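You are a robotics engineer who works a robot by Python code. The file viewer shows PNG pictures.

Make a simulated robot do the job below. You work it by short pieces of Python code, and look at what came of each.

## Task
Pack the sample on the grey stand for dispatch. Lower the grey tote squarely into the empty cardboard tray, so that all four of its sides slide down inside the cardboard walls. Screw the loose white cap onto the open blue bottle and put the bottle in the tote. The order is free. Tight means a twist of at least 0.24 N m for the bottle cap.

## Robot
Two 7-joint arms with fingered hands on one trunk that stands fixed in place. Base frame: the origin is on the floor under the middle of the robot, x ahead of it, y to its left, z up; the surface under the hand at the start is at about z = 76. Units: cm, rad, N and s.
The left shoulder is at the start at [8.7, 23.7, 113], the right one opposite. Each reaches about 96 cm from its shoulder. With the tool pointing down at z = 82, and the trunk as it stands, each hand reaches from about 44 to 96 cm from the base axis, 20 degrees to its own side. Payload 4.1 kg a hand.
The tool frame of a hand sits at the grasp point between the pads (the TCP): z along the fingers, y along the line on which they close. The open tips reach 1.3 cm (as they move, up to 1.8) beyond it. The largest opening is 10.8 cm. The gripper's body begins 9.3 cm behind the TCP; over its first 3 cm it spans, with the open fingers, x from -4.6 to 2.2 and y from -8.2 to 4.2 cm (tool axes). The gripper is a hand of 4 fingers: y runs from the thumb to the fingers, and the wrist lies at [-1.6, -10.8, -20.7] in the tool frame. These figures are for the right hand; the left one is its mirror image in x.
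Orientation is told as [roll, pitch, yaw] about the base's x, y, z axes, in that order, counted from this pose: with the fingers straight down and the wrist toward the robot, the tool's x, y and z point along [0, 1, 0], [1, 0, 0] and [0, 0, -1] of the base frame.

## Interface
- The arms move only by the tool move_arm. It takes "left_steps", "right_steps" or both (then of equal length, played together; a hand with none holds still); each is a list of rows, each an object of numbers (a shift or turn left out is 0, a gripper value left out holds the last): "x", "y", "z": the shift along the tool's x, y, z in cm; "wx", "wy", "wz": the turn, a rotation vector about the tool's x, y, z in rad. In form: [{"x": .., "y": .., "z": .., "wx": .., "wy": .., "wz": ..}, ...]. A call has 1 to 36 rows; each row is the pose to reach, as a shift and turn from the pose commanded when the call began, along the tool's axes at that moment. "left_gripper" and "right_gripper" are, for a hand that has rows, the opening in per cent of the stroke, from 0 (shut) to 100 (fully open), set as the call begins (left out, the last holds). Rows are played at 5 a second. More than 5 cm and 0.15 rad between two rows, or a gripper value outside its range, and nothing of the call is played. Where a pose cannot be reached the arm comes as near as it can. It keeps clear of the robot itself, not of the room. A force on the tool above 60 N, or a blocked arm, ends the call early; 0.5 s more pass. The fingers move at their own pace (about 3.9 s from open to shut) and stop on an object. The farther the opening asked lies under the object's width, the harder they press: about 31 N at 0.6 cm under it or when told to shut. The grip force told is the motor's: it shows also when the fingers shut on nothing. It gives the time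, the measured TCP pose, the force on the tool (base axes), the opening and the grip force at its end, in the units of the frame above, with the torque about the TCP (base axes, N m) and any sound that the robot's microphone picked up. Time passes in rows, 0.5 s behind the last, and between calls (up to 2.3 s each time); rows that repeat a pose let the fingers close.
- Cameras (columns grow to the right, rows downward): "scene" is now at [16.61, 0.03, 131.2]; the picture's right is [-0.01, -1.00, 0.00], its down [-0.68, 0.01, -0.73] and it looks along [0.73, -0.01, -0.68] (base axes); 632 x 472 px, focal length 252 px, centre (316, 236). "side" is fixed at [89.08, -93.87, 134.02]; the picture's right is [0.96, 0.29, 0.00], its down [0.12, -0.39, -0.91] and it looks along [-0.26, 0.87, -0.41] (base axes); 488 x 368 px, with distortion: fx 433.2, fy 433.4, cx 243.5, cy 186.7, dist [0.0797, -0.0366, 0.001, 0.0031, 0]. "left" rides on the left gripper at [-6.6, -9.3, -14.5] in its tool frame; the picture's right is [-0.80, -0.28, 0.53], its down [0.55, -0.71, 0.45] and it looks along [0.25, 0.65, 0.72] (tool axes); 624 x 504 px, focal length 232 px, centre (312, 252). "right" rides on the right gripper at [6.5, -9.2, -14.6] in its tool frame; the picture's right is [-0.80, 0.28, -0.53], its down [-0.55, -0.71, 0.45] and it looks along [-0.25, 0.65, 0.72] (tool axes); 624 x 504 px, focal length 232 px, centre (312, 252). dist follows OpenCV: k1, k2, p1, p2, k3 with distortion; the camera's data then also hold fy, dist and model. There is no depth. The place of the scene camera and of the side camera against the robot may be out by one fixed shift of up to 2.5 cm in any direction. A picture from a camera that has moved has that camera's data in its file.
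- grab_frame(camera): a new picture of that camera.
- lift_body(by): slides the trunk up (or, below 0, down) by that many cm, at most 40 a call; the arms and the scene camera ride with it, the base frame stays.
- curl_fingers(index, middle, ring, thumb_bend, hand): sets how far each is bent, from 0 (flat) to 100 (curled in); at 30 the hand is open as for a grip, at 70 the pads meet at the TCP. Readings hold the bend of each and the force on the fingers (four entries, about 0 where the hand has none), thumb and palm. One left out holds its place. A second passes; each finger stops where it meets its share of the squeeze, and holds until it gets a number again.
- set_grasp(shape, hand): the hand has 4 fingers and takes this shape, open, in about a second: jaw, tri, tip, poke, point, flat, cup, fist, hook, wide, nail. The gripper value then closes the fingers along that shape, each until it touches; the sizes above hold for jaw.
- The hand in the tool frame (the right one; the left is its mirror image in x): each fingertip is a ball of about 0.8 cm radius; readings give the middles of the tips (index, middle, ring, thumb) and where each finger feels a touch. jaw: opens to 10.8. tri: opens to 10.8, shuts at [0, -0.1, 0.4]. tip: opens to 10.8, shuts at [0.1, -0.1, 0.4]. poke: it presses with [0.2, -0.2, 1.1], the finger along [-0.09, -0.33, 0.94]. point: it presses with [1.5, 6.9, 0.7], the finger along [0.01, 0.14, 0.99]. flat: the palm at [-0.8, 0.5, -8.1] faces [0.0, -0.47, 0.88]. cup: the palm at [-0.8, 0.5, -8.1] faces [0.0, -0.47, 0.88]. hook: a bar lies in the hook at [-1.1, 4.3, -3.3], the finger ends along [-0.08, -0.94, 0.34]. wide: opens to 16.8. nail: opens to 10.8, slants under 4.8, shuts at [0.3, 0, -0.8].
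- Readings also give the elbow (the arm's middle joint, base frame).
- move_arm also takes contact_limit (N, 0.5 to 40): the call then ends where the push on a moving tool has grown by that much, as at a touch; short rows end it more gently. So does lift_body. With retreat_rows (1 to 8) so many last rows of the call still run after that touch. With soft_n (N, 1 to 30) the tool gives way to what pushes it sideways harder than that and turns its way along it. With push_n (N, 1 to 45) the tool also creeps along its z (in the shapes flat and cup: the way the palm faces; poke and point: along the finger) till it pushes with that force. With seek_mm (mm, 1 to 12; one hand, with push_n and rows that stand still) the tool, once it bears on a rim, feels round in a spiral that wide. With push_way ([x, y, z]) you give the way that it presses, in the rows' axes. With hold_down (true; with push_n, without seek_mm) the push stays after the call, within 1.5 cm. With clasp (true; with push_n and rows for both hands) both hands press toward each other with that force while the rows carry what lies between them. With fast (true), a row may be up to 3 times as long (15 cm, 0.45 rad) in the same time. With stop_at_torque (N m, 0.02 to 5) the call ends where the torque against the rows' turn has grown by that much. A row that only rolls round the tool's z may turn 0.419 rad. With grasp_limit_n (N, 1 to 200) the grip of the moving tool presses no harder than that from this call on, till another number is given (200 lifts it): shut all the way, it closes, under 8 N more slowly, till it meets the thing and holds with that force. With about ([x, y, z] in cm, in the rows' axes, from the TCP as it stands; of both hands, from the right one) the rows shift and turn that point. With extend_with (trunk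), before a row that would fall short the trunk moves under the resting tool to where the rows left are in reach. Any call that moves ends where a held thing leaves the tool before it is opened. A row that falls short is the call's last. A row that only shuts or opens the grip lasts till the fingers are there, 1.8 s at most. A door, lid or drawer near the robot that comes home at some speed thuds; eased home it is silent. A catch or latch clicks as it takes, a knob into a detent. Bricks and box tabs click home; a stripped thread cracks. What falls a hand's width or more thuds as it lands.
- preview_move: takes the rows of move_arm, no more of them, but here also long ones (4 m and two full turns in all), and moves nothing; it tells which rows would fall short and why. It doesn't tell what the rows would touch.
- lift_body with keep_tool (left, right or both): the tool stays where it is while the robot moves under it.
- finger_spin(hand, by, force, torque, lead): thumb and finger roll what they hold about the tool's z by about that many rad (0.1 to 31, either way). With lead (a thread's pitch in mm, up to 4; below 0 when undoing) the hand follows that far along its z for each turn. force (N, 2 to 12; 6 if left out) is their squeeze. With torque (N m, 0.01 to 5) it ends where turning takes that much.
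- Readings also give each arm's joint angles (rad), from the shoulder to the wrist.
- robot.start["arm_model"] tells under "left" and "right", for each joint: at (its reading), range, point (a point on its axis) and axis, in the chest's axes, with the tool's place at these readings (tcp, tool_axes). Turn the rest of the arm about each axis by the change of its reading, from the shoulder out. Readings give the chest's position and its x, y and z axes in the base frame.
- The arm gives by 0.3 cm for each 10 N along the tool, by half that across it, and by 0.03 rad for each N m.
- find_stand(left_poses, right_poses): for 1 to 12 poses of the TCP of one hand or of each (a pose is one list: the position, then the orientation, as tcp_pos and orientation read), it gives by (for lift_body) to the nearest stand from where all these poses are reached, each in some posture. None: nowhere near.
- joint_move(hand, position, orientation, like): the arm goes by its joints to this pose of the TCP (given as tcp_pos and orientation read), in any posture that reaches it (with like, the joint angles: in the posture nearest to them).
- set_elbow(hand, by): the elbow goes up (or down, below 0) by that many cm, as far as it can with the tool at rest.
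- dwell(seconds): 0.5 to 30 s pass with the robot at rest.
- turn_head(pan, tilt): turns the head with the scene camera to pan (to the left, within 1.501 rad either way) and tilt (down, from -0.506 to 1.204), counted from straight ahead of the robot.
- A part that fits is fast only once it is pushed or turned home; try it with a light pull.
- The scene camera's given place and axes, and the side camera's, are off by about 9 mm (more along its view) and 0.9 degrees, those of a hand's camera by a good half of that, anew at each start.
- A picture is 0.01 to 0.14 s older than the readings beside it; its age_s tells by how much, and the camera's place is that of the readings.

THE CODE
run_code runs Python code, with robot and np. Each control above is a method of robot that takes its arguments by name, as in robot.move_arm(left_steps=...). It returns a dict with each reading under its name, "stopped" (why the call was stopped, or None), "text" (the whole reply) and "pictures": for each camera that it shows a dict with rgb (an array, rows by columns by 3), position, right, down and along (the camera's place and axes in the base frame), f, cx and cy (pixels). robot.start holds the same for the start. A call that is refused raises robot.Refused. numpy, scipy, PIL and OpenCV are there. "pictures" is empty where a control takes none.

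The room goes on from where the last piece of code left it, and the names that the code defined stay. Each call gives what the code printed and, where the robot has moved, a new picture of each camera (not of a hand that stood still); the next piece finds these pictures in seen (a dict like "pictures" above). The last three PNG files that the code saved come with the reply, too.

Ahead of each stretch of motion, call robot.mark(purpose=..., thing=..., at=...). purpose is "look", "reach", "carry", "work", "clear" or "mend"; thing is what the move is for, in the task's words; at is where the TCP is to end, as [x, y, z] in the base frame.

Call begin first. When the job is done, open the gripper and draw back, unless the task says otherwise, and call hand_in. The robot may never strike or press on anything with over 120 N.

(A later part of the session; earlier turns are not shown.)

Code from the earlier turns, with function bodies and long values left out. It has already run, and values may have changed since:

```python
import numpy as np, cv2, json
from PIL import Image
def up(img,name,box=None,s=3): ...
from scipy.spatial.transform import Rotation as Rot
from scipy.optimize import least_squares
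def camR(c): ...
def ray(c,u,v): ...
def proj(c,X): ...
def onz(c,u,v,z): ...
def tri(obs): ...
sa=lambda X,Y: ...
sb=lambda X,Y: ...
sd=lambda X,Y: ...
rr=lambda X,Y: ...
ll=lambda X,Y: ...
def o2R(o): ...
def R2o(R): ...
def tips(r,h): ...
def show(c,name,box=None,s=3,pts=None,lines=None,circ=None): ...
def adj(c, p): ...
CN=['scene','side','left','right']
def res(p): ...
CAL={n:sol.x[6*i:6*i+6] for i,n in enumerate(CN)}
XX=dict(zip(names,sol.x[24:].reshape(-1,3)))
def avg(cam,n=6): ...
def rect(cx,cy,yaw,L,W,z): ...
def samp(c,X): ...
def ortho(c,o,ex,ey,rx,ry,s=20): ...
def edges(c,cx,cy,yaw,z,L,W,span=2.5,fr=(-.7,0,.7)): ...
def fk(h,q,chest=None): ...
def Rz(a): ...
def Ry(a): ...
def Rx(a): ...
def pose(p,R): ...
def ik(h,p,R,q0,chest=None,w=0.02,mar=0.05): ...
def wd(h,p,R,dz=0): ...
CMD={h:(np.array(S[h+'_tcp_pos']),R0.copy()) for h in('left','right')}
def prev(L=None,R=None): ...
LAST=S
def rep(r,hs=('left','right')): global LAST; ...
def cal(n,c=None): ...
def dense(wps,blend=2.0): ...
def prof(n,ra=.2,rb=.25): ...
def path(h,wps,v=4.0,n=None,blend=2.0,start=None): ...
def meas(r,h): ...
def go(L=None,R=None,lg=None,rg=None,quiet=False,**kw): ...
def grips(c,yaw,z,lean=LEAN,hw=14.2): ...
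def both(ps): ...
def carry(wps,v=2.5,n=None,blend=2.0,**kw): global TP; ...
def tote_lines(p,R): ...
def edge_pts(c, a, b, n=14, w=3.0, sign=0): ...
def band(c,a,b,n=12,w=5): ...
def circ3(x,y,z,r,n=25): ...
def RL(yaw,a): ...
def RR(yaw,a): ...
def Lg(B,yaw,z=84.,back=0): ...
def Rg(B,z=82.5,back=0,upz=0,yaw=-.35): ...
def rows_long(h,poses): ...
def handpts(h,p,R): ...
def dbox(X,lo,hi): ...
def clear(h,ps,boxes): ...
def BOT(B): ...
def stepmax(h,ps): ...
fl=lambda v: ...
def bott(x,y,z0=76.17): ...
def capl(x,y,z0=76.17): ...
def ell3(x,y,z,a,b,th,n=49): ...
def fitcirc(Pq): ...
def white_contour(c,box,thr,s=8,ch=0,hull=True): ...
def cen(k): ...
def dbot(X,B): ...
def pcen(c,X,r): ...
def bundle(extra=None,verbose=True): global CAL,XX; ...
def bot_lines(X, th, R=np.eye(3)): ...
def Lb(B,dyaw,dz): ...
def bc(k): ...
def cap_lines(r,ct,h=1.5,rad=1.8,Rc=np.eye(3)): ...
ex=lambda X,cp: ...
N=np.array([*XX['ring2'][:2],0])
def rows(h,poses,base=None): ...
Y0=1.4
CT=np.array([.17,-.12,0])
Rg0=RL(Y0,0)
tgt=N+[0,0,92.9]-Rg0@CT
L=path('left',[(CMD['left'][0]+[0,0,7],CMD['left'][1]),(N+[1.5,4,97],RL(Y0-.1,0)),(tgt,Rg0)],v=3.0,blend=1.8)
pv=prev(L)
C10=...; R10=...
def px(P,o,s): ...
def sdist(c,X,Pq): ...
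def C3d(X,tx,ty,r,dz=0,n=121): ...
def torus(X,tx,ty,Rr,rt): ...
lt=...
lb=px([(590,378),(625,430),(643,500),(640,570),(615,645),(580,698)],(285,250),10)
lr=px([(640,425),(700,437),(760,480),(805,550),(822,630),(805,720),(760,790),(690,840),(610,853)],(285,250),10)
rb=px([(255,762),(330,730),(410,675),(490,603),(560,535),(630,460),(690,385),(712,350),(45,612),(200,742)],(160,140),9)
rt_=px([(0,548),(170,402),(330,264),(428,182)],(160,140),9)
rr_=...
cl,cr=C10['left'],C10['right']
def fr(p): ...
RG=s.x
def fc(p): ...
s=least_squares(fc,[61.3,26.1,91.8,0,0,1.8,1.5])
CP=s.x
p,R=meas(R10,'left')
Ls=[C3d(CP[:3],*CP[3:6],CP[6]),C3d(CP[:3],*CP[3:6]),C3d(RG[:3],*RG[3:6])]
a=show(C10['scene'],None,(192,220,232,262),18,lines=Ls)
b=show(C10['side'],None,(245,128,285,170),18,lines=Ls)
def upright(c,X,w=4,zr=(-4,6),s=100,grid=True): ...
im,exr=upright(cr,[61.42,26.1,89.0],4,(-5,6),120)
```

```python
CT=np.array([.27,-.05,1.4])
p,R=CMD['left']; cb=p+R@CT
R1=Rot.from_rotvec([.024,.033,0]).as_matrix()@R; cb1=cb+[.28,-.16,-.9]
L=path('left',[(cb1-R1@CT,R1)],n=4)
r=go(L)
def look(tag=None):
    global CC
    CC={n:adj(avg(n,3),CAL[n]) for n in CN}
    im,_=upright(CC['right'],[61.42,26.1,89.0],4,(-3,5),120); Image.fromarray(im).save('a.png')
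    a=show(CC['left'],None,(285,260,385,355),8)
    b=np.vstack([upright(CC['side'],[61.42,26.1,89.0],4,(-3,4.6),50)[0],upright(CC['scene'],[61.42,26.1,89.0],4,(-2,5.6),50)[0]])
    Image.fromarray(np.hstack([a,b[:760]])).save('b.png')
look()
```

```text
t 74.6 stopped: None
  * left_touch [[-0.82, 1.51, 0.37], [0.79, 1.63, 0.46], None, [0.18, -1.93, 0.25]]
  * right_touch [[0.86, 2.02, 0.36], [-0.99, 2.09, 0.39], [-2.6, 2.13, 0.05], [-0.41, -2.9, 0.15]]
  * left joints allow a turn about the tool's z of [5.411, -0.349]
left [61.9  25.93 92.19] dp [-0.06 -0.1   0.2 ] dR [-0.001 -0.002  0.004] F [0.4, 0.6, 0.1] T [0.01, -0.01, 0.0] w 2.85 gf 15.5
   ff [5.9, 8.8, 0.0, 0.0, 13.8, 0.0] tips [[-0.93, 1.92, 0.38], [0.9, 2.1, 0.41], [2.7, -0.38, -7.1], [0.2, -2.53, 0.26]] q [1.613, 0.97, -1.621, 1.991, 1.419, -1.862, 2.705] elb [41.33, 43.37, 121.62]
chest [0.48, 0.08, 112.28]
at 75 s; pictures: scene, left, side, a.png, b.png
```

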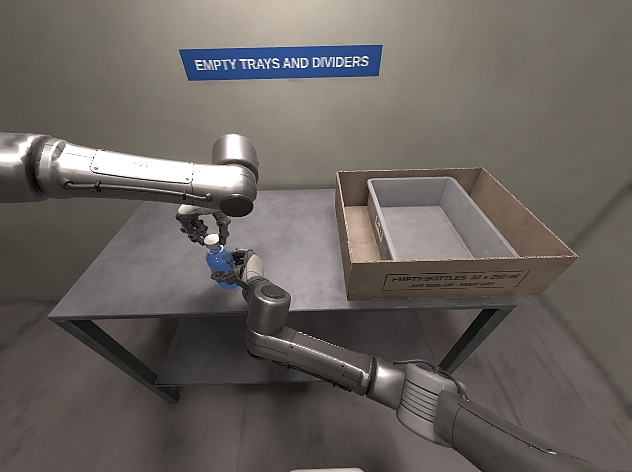

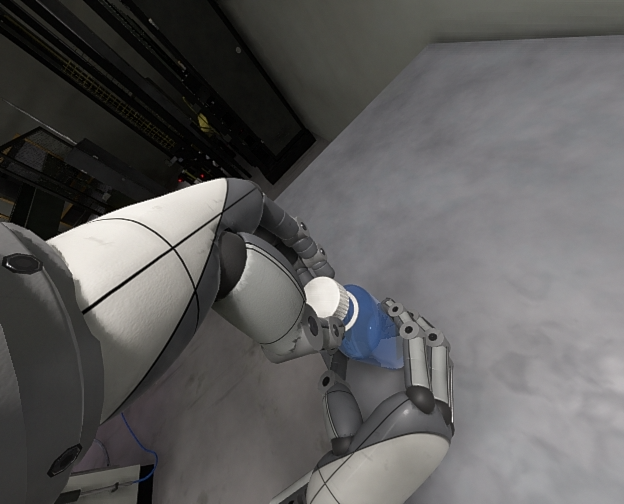

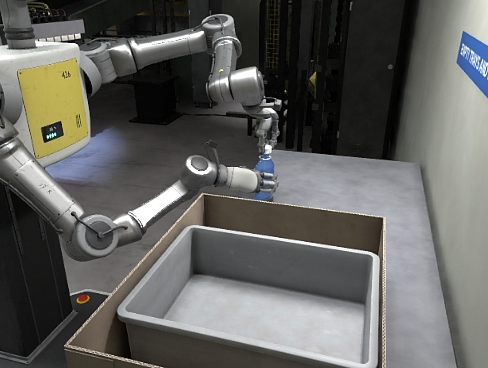

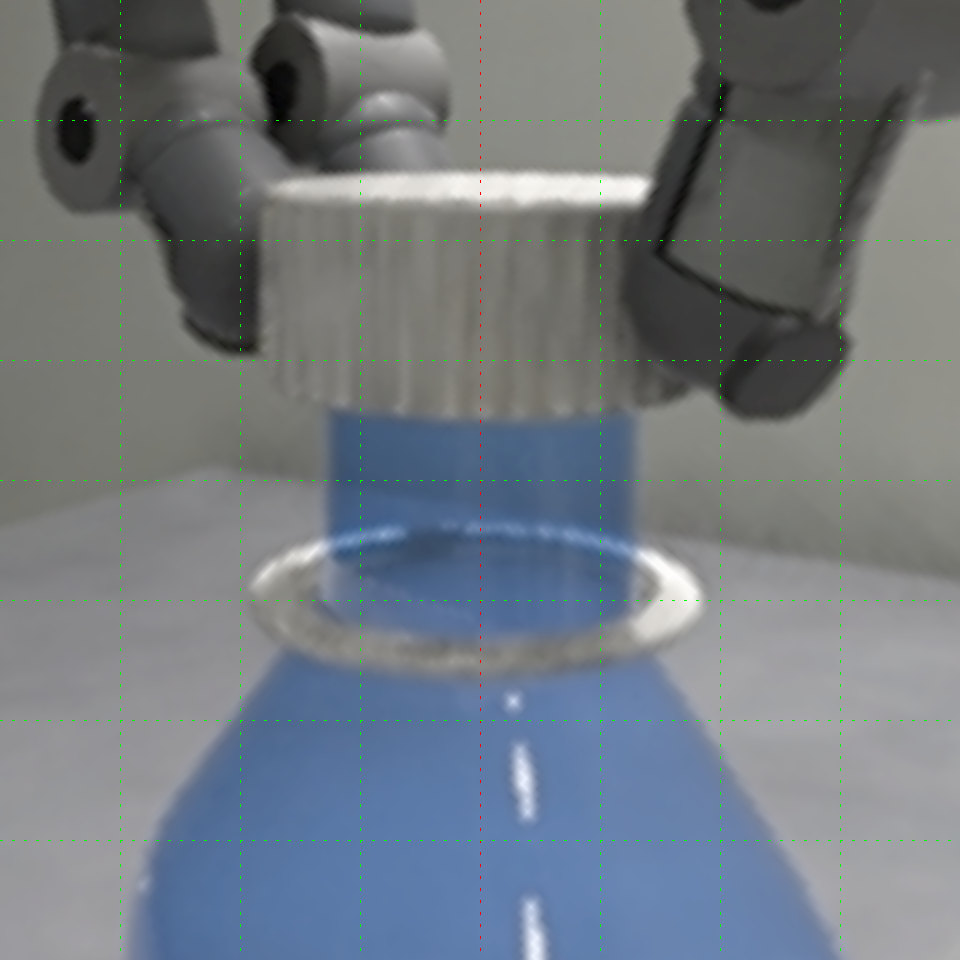

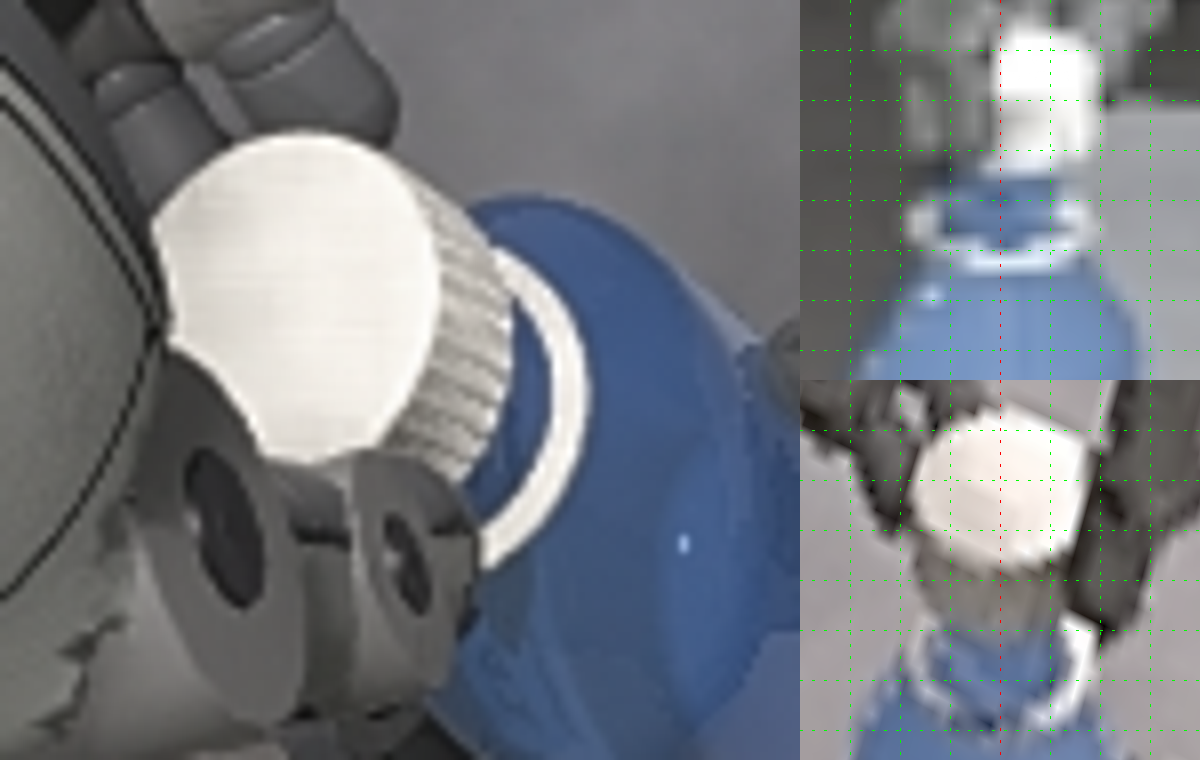

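```python
p,R=CMD['left']; OFF=np.array(r['left_tcp_pos'])-p
L=[(p+[-.015,.02,-z],R) for z in np.arange(.15,1.46,.13)]
r=go(L,contact_limit=3); look()
```

```text
t 77.3 stopped: stopped in row 11 (left hand): the force on the tool changed by as much as was asked; the commanded pose now lies on the row's line, as far along as the tool got
  * left_touch [[-0.63, 1.5, 0.45], [0.87, 1.54, 0.27], None, [0.26, -1.88, 0.27]]
  * right_touch [[0.74, 2.04, 0.28], [-0.99, 2.06, 0.37], [-2.54, 2.16, 0.16], [-0.44, -2.99, 0.07]]
  * left joints allow a turn about the tool's z of [2.094, -0.349]
  * stopped in row 11 (left hand) the force on the tool changed by as much as was asked; the commanded pose now lies on the row's line, as far along as the tool got
left [61.95 25.99 91.15] dp [ 0.01 -0.06  0.61] dR [-0.005 -0.004  0.001] F [0.0, 0.4, 1.1] T [0.0, 0.03, -0.05] w 2.88 gf 18.7
   ff [7.8, 10.7, 0.0, 0.0, 17.1, 0.0] tips [[-0.93, 1.92, 0.38], [1.02, 2.13, 0.37], [2.7, -0.38, -7.1], [0.2, -2.53, 0.26]] q [1.698, 0.956, -1.759, 1.991, 1.45, -1.756, 2.724] elb [41.36, 42.09, 124.07]
chest [0.49, 0.13, 112.13]
time_s: 77.3
left_tcp_pos: [61.95, 25.99, 91.15]
left_orientation: [0.032, -0.014, 1.401]
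left_wrist_force: [0.0, 0.4, 1.1]
left_ft_torque: [0.0, 0.03, -0.05]
left_gripper_width: 2.88
left_gripper_force: 18.7
left_shape: tri
left_bend: [62.0, 61.0, 100.0, 57.0]
left_finger forces: [7.8, 10.7, 0.0, 0.0, 17.1, 0.0]
left_fingertips: [[-0.93, 1.92, 0.38], [1.02, 2.13, 0.37], [2.7, -0.38, -7.1], [0.2, -2.53, 0.26]]
left_touch: [[-0.63, 1.5, 0.45], [0.87, 1.54, 0.27], -, [0.26, -1.88, 0.27]]
left_joint angles: [1.698, 0.956, -1.759, 1.991, 1.45, -1.756, 2.724]
left_elbow: [41.36, 42.09, 124.07]
righ
at 77 s; pictures: scene, left, side, a.png, b.png
```

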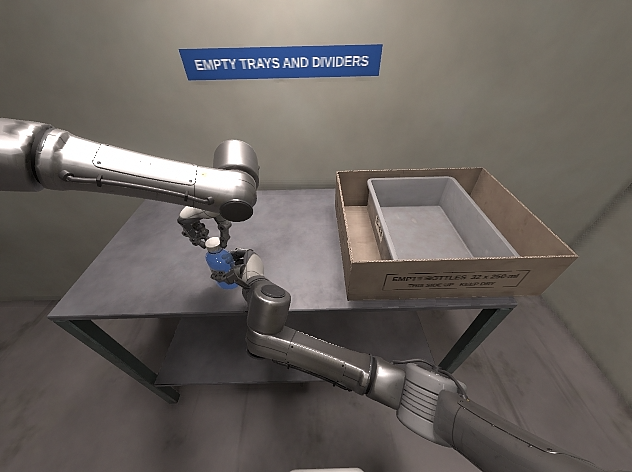

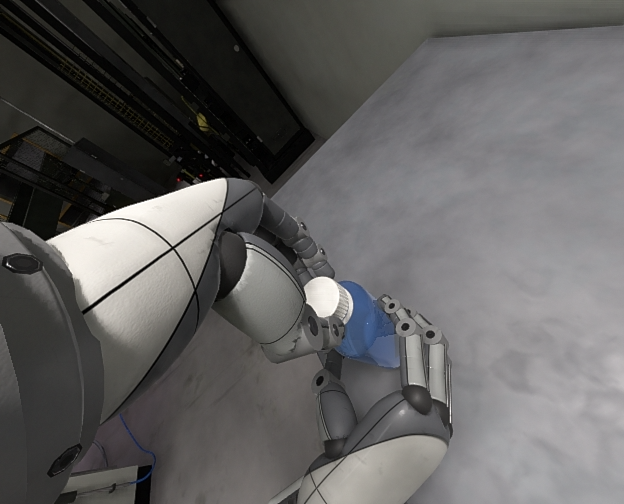

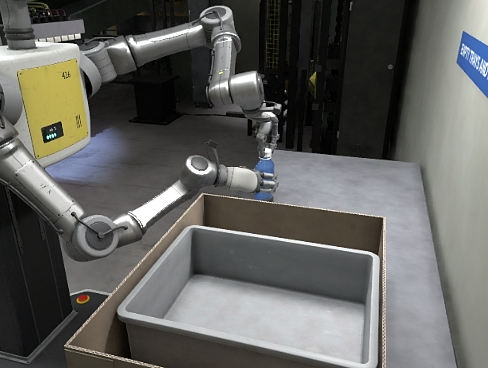

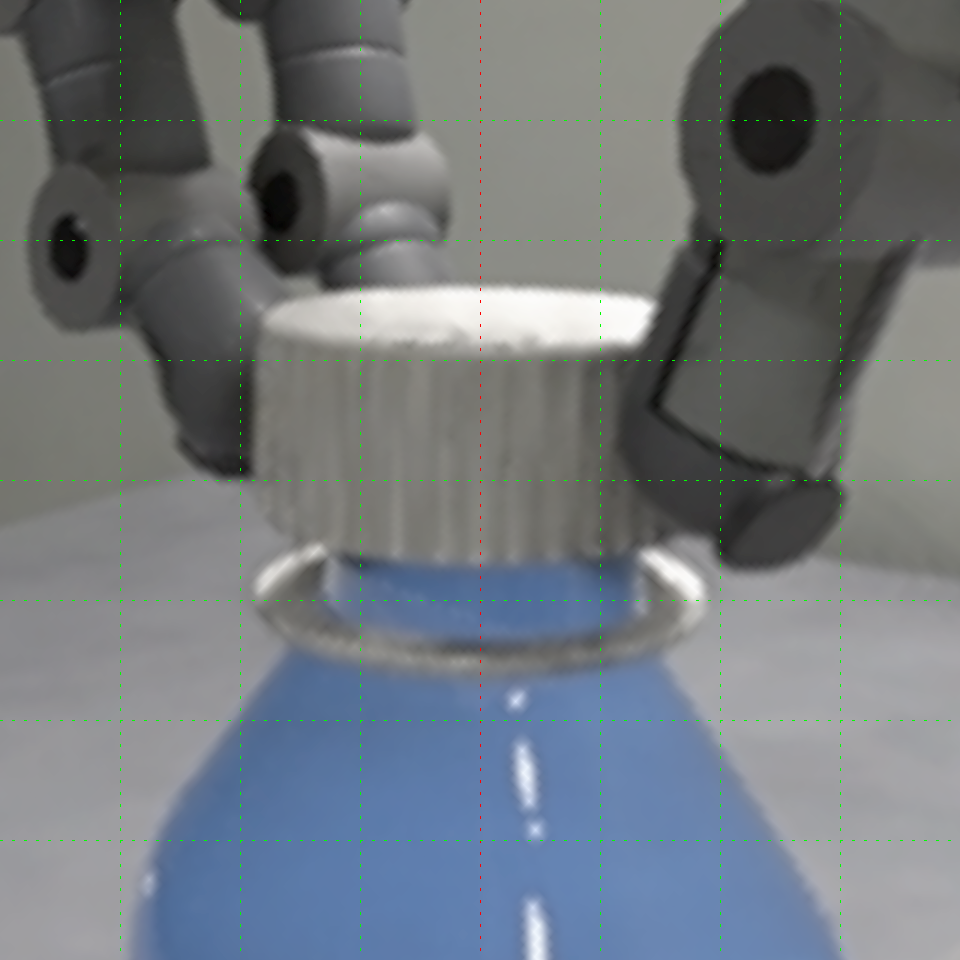

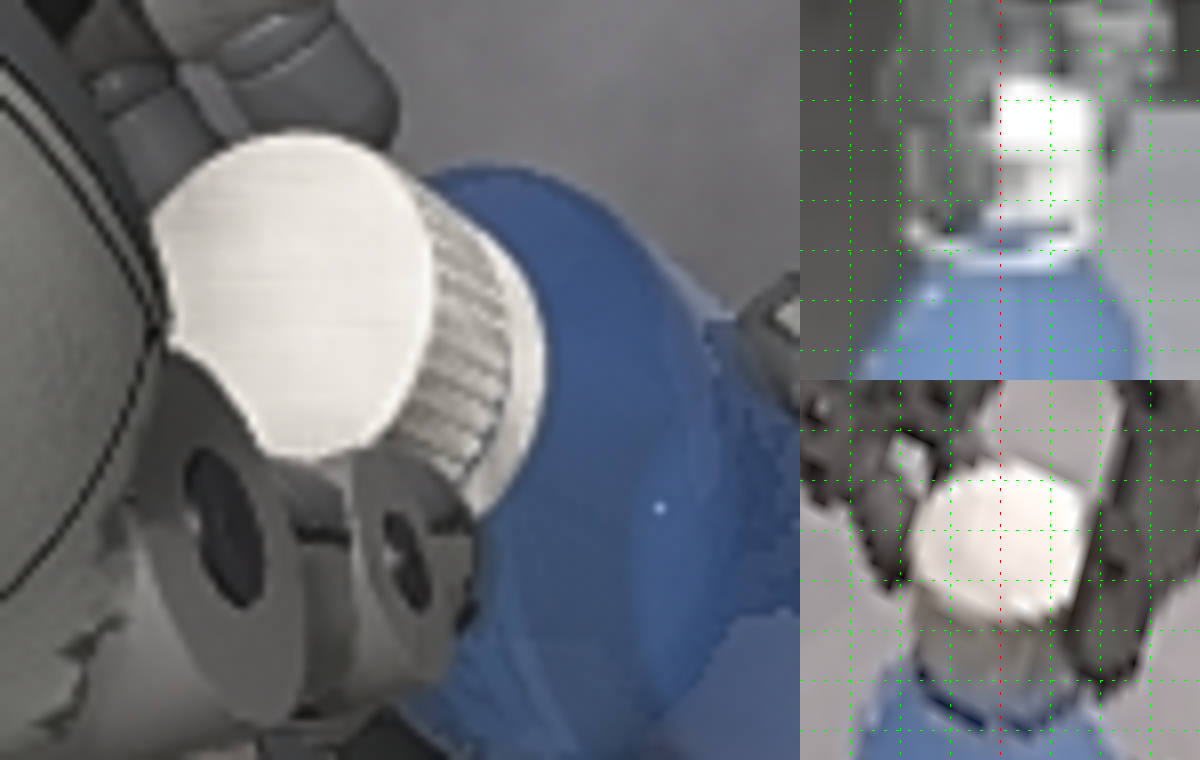

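```python
p,R=CMD['left']; CMD['left']=(np.array([p[0],p[1],90.92]),R)
def turn(ang,step=.14,shift=(0,0,0),ramp=True):
    p,R=CMD['left']; cb=p+R@CT; n=int(np.ceil(abs(ang)/step)); s=np.arange(1,n+1)/n
    if ramp:
        w=np.ones(n+1); w[0]=w[-1]=.5; s=np.cumsum(w)/w.sum()
    return [(cb+np.array(shift)*t-Rz(-ang*t)@R@CT,Rz(-ang*t)@R) for t in s]
print(prev(turn(4.8))['text'])
print(prev(turn(5.6,.4))['text'])
q=np.array(LAST['left_joint angles'])
for g in turn(5.6,.4,ramp=False):
    q,e=ik('left',*g,q,mar=.05); pts=fk('left',q)[2]; print(np.round(q,2),round(e,2),np.round(pts[3],1))
```

```text
every row is in reach
left fingertips at the last pose, as now bent (base frame): [[59.9, 27.6, 90.7], [59.3, 25.8, 90.7], [61.5, 23.8, 98.2], [63.9, 25.4, 90.7]]
left hand would fall short: row 15 (row 15: joint 6, 7 at its end (1 is at the shoulder); short by 0.2 cm and 0.105 rad; another posture of the arm reaches the last pose; with extend_with the robot looks for a place from which the rows are in reach)
left fingertips at the last pose, as now bent (base frame): [[61.6, 28.2, 90.7], [59.9, 27.5, 90.7], [59.9, 24.5, 98.2], [62.8, 23.9, 90.7]]
[ 1.69  1.04 -1.82  2.12  1.19 -1.61  2.43] 0.0 [ 39.5  44.8 124.1]
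[ 1.67  1.15 -1.86  2.21  0.96 -1.41  2.13] 0.0 [ 36.8  48.2 124.1]
[ 1.64  1.26 -1.89  2.25  0.79 -1.14  1.8 ] 0.0 [ 33.6  51.4 124. ]
[ 1.64  1.35 -1.93  2.22  0.75 -0.81  1.42] 0.0 [ 30.8  53.5 124.2]
[ 1.73  1.38 -2.04  2.16  0.97 -0.46  0.9 ] 0.0 [ 29.6  53.6 126. ]
[ 1.68  1.37 -1.85  2.05  1.77 -0.47 -0.14] 0.0 [ 30.1  53.6 125.3]
[ 1.5   1.32 -1.55  1.84  2.21 -0.8  -0.86] 0.0 [ 31.9  53.4 121.8]
[ 1.44  1.22 -1.43  1.64  2.35 -1.13 -1.29] 0.0 [ 34.8  51.4 119.7]
[ 1.44  1.1  -1.38  1.48  2.38 -1.44 -1.63] 0.0 [ 38.   48.4 118.4]
[ 1.46  0.98 -1.37  1.36  2.33 -1.7  -1.93] 0.0 [ 40.7  45.  117.6]
[ 1.48  0.9  -1.39  1.33  2.23 -1.88 -2.23] 0.0 [ 42.5  42.1 117.4]
[ 1.54  0.85 -1.49  1.38  2.13 -1.96 -2.55] 0.0 [ 43.5  40.  118.6]
[ 1.6   0.83 -1.58  1.5   1.99 -1.96 -2.85] 0.0 [ 43.8  39.  120.2]
[ 1.58  0.88 -1.56  1.75  1.76 -1.96 -2.95] 2.48 [ 43.   40.6 119.8]
at 77 s; pictures: scene, side
```

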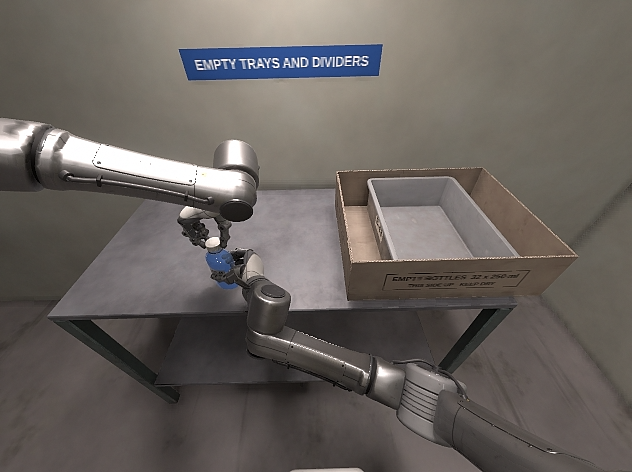

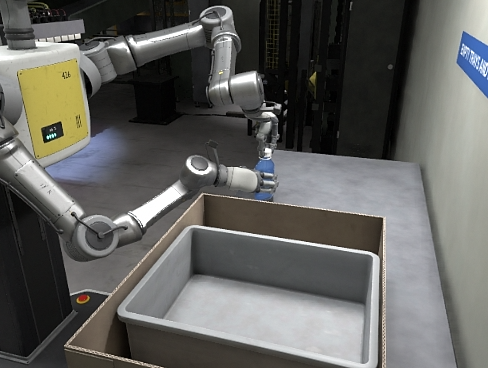

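```python
robot.mark(purpose='work',thing='white cap',at=fl(N+[0,0,90.8]))
def screw(ang,tq,step=.14,push=3,shift=(0,0,0),**kw):
    L=turn(ang,step,shift); R=CMD['left'][1]
    r=go(L,push_n=push,push_way=fl(R.T@[0,0,-1]),stop_at_torque=tq,**kw)
    print('yaw',r['left_orientation'],'right F',r['right_wrist_force'],r['right_ft_torque'],r['right_finger forces'])
    p,R=CMD['left']; CMD['left']=(np.array([p[0],p[1],r['left_tcp_pos'][2]-.28]),R)
    return r
r=screw(1.7,.2); look()
```

```text
t 80.6 stopped: None
  * left_touch [[-0.6, 1.5, 0.4], [0.89, 1.58, 0.34], None, [0.2, -1.94, 0.27]]
  * right_touch [[0.86, 2.01, 0.34], [-1.02, 2.15, 0.4], [-2.69, 2.11, 0.14], [-0.35, -2.96, 0.07]]
  * left joints allow a turn about the tool's z of [0.524, -1.92]
left [61.46 25.62 90.96] dp [-0.09 -0.15  0.04] dR [ 0.002  0.002 -0.007] F [0.5, -0.2, 3.0] T [-0.02, 0.02, 0.02] w 2.8 gf 22.2
   ff [8.1, 12.9, 0.0, 0.1, 20.4, 0.1] tips [[-0.93, 1.92, 0.38], [1.02, 2.13, 0.37], [2.7, -0.38, -7.1], [0.12, -2.41, 0.23]] q [1.578, 1.377, -1.831, 2.231, 0.812, -0.777, 1.258] elb [30.15, 54.46, 123.16]
chest [0.44, 0.14, 112.06]
yaw [0.038, -0.015, -0.307] right F [-0.7, 0.8, 0.2] [-0.02, -0.04, -0.07] [13.4, 7.3, 3.9, 0.0, 24.7, 0.0]
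at 81 s; pictures: scene, left, side, a.png, b.png
```

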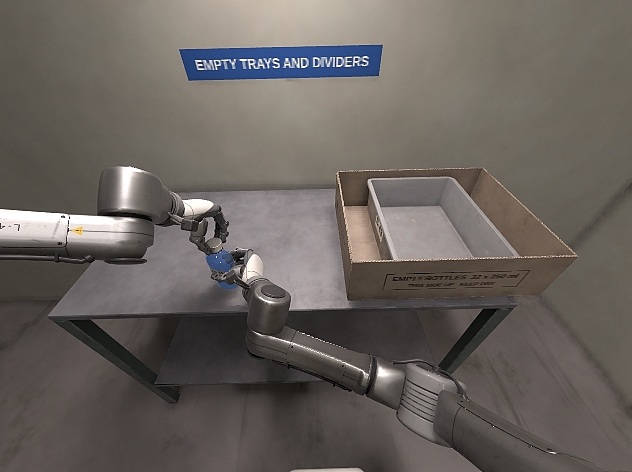

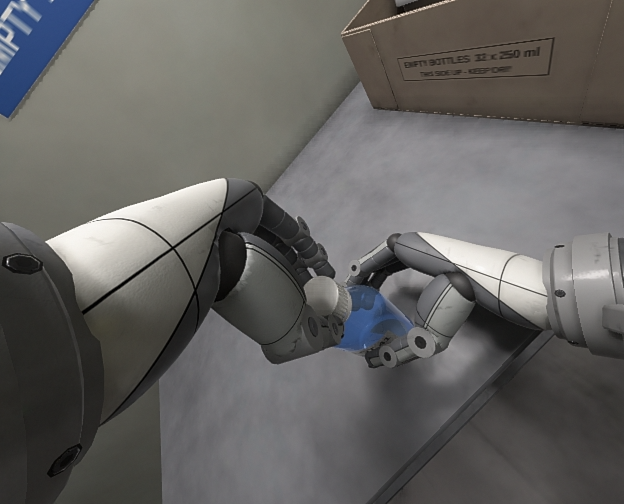

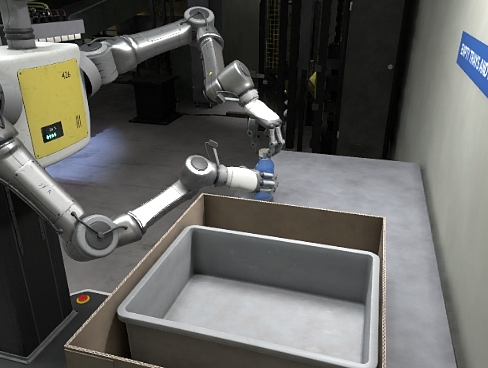

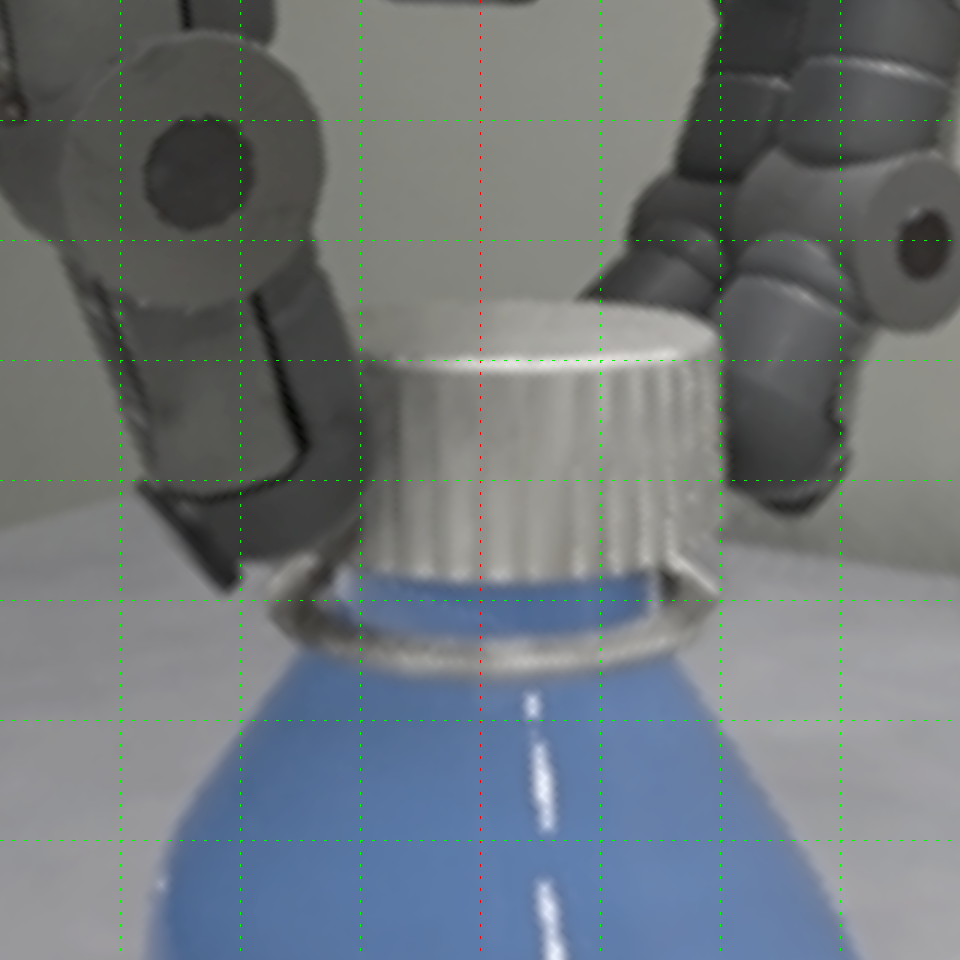

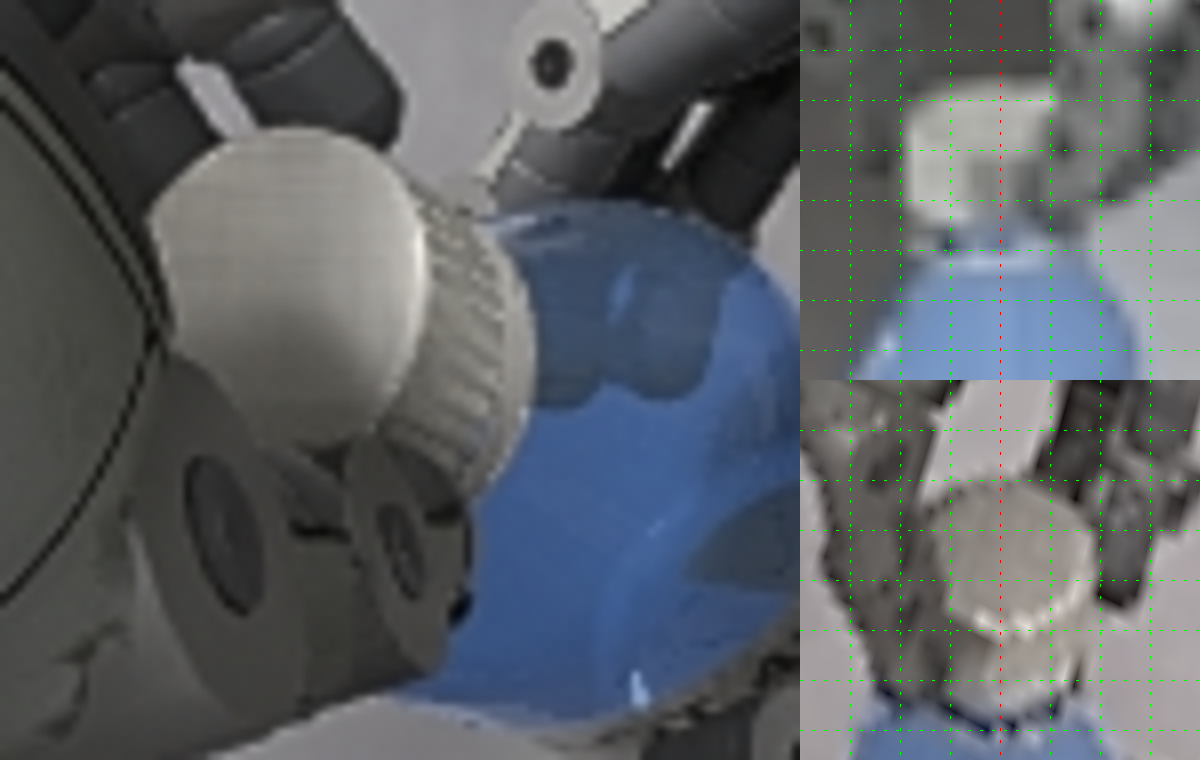

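```python
pv=prev(turn(3.2,shift=(0,.08,0)));print(pv['text'])
if 'every row' in pv['text']:
    r=screw(3.2,.14,shift=(0,.08,0)); look()
```

```text
every row is in reach
left fingertips at the last pose, as now bent (base frame): [[60.1, 27.8, 90.5], [59.3, 26.1, 90.5], [61.3, 23.9, 98.0], [63.8, 25.4, 90.6]]
t 85.6 stopped: stopped in row 23 (left hand): the torque grew by the amount asked; the commanded pose is now the measured one
  * left_touch [[-0.61, 1.52, 0.48], [0.8, 1.6, 0.29], None, [0.19, -1.91, 0.17]]
  * right_touch [[0.78, 2.0, 0.35], [-0.87, 2.05, 0.46], [-2.64, 2.09, 0.15], [-0.33, -2.92, 0.12]]
  * left joints allow a turn about the tool's z of [0.873, -2.269]
  * stopped in row 23 (left hand) the torque grew by the amount asked; the commanded pose is now the measured one
left [61.53 26.42 90.74] dp [-0.18 -0.05  0.06] dR [-0.011  0.011  0.399] F [0.2, -0.6, 1.6] T [0.0, 0.0, 0.01] w 2.82 gf 22.4
   ff [8.4, 14.2, 0.0, 0.0, 20.5, 0.0] tips [[-1.03, 1.85, 0.41], [0.89, 2.07, 0.31], [2.7, -0.38, -7.1], [0.12, -2.41, 0.23]] q [1.438, 0.888, -1.302, 1.363, 2.171, -1.953, -2.26] elb [42.4, 42.4, 116.01]
chest [0.4, 0.26, 112.19]
time_s: 85.6
left_tcp_pos: [61.53, 26.42, 90.74]
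left_orientation: [0.049, -0.027, -3.102]
left_wrist_force: [0.2, -0.6, 1.6]
left_ft_torque: [0.0, 0.0, 0.01]
left_gripper_width: 2.82
left_gripper_force: 22.4
left_shape: tri
left_bend: [62.0, 61.0, 100.0, 56.0]
left_finger forces: [8.4, 14.2, 0.0, 0.0, 20.5, 0.0]
left_fingertips: [[-1.03, 1.85, 0.41], [0.89, 2.07, 0.31], [2.7, -0.38, -7.1], [0.12, -2.41, 0.23]]
left_touch: [[-0.61, 1.52, 0.48], [0.8, 1.6, 0.29], -, [0.19, -1.91, 0.17]]
left_joint angles: [1.438, 0.888, -1.302, 1.363, 2.171, -1.953, -2.26]
left_elbow: [42.4, 42.4, 116.01]
right
yaw [0.049, -0.027, -3.102] right F [0.6, 0.8, 0.7] [-0.02, 0.02, -0.07] [13.4, 8.7, 4.0, 0.0, 24.6, 0.1]
at 86 s; pictures: scene, left, side, a.png, b.png
```

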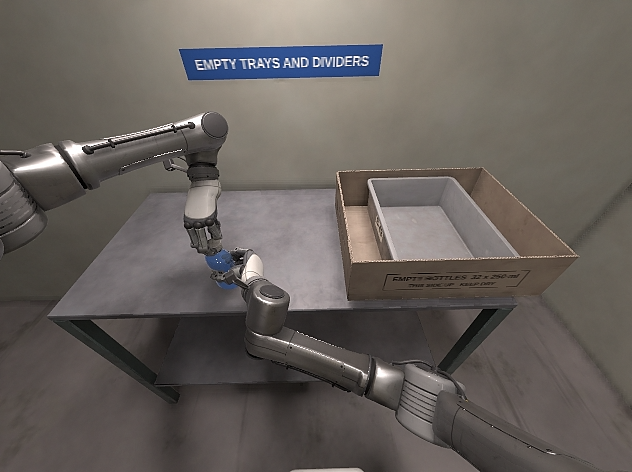

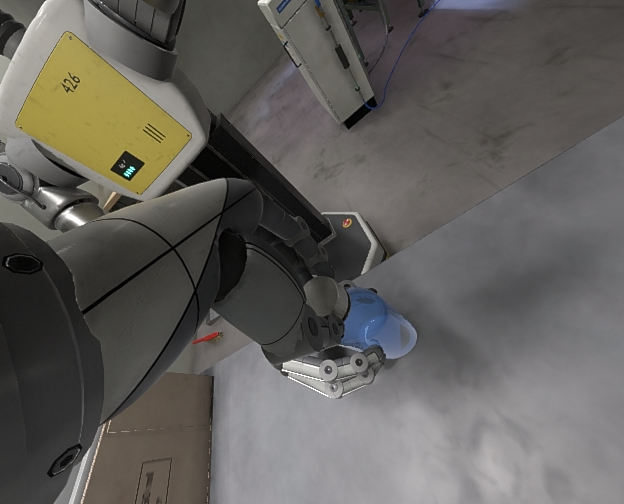

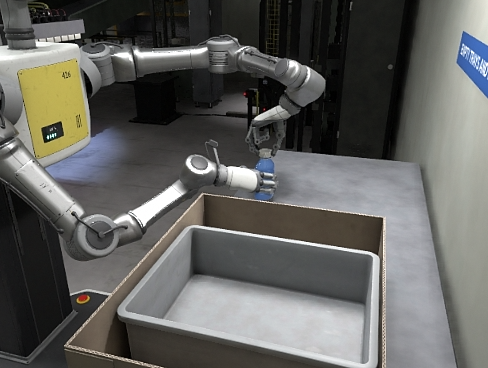

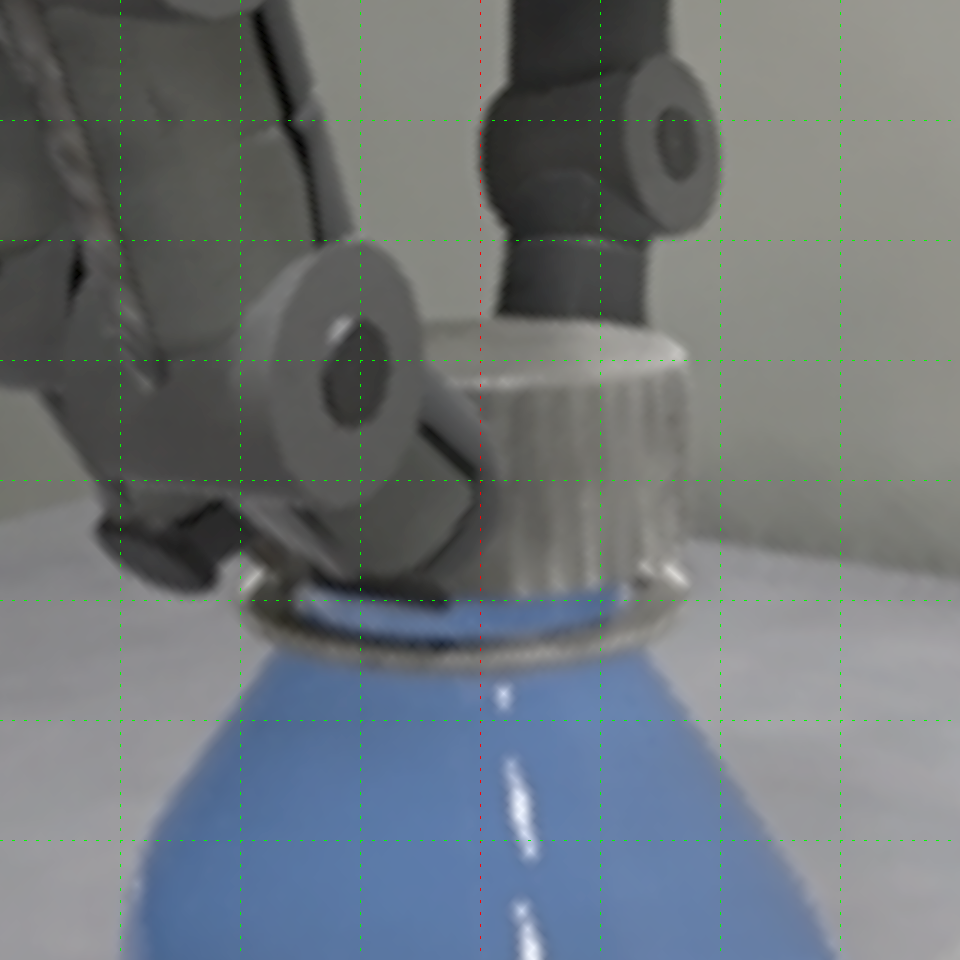

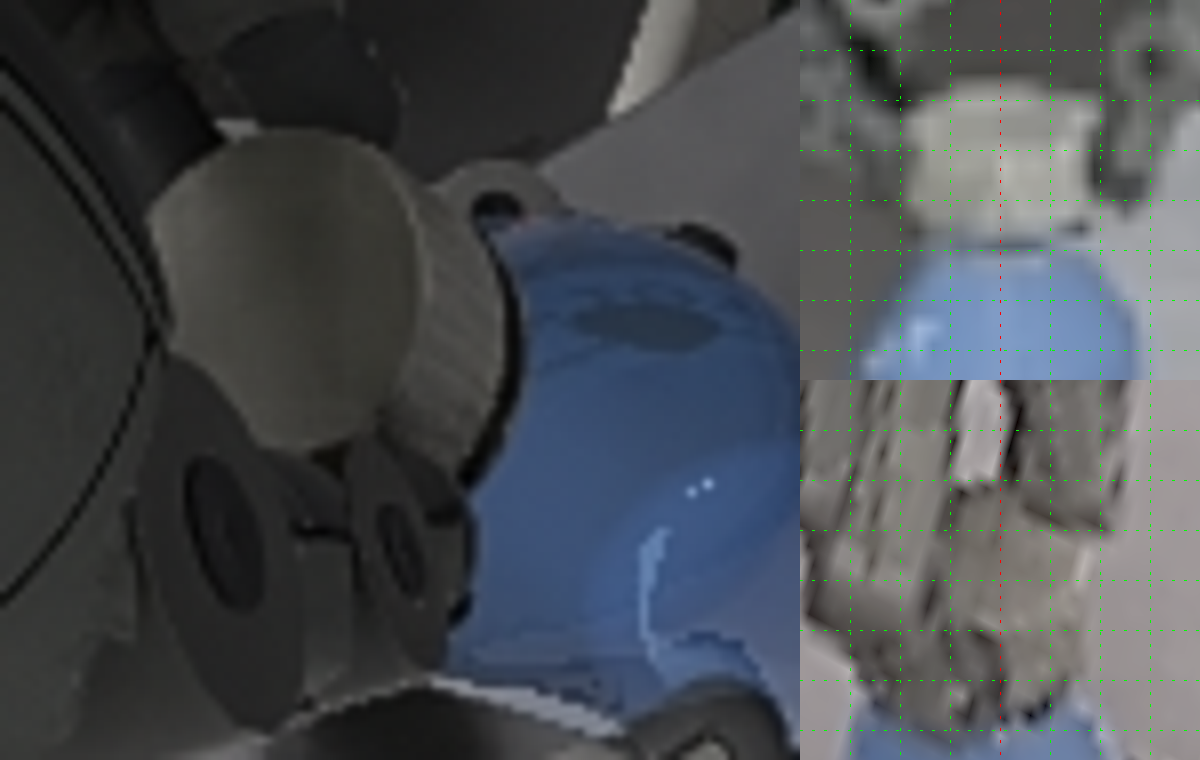

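```python
CMD['left']=meas(r,'left')
def screw2(ang,tq,step=.05,hold=0,**kw):
    L=turn(ang,step,(0,0,-ang*.4/6.283),ramp=False); L+=[L[-1]]*hold
    r=go(L,stop_at_torque=tq,**kw)
    print('yaw',r['left_orientation'],'right F',r['right_wrist_force'],r['right_ft_torque'],r['right_finger forces'])
    if r['stopped']: CMD['left']=meas(r,'left')
    return r
r=screw2(.3,.34); look()
```

```text
t 88.3 stopped: stopped in row 6 (left hand): the torque grew by the amount asked; the commanded pose is now the measured one
  * left_touch [[-0.63, 1.52, 0.46], [0.92, 1.63, 0.34], None, [0.09, -1.92, 0.2]]
  * right_touch [[0.84, 2.04, 0.44], [-1.04, 2.12, 0.39], [-2.64, 2.1, 0.14], [-0.46, -2.88, 0.04]]
  * left joints allow a turn about the tool's z of [0.698, -2.443]
  * stopped in row 6 (left hand) the torque grew by the amount asked; the commanded pose is now the measured one
left [61.63 26.18 90.77] dp [-0.   -0.23  0.05] dR [-0.003 -0.001  0.036] F [-0.4, -0.1, 1.2] T [0.01, 0.01, 0.28] w 2.79 gf 22.1
   ff [8.0, 13.8, 0.1, 0.0, 19.6, 0.0] tips [[-0.9, 2.01, 0.39], [1.02, 1.91, 0.32], [2.7, -0.38, -7.1], [0.12, -2.41, 0.23]] q [1.564, 0.859, -1.518, 1.386, 2.173, -1.929, -2.531] elb [43.2, 40.1, 119.27]
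chest [0.4, 0.22, 112.23]
time_s: 88.3
left_tcp_pos: [61.63, 26.18, 90.77]
left_orientation: [0.052, -0.025, 2.917]
left_wrist_force: [-0.4, -0.1, 1.2]
left_ft_torque: [0.01, 0.01, 0.28]
left_gripper_width: 2.79
left_gripper_force: 22.1
left_shape: tri
left_bend: [61.0, 61.0, 100.0, 57.0]
left_finger forces: [8.0, 13.8, 0.1, 0.0, 19.6, 0.0]
left_fingertips: [[-0.9, 2.01, 0.39], [1.02, 1.91, 0.32], [2.7, -0.38, -7.1], [0.12, -2.41, 0.23]]
left_touch: [[-0.63, 1.52, 0.46], [0.92, 1.63, 0.34], -, [0.09, -1.92, 0.2]]
left_joint angles: [1.564, 0.859, -1.518, 1.386, 2.173, -1.929, -2.531]
left_elbow: [43.2, 40.1, 119.27]
ri
yaw [0.052, -0.025, 2.917] right F [0.0, 0.8, 0.4] [-0.01, 0.02, -0.32] [13.6, 7.6, 4.0, 0.0, 25.6, 0.0]
at 88 s; pictures: scene, left, side, a.png, b.png
```

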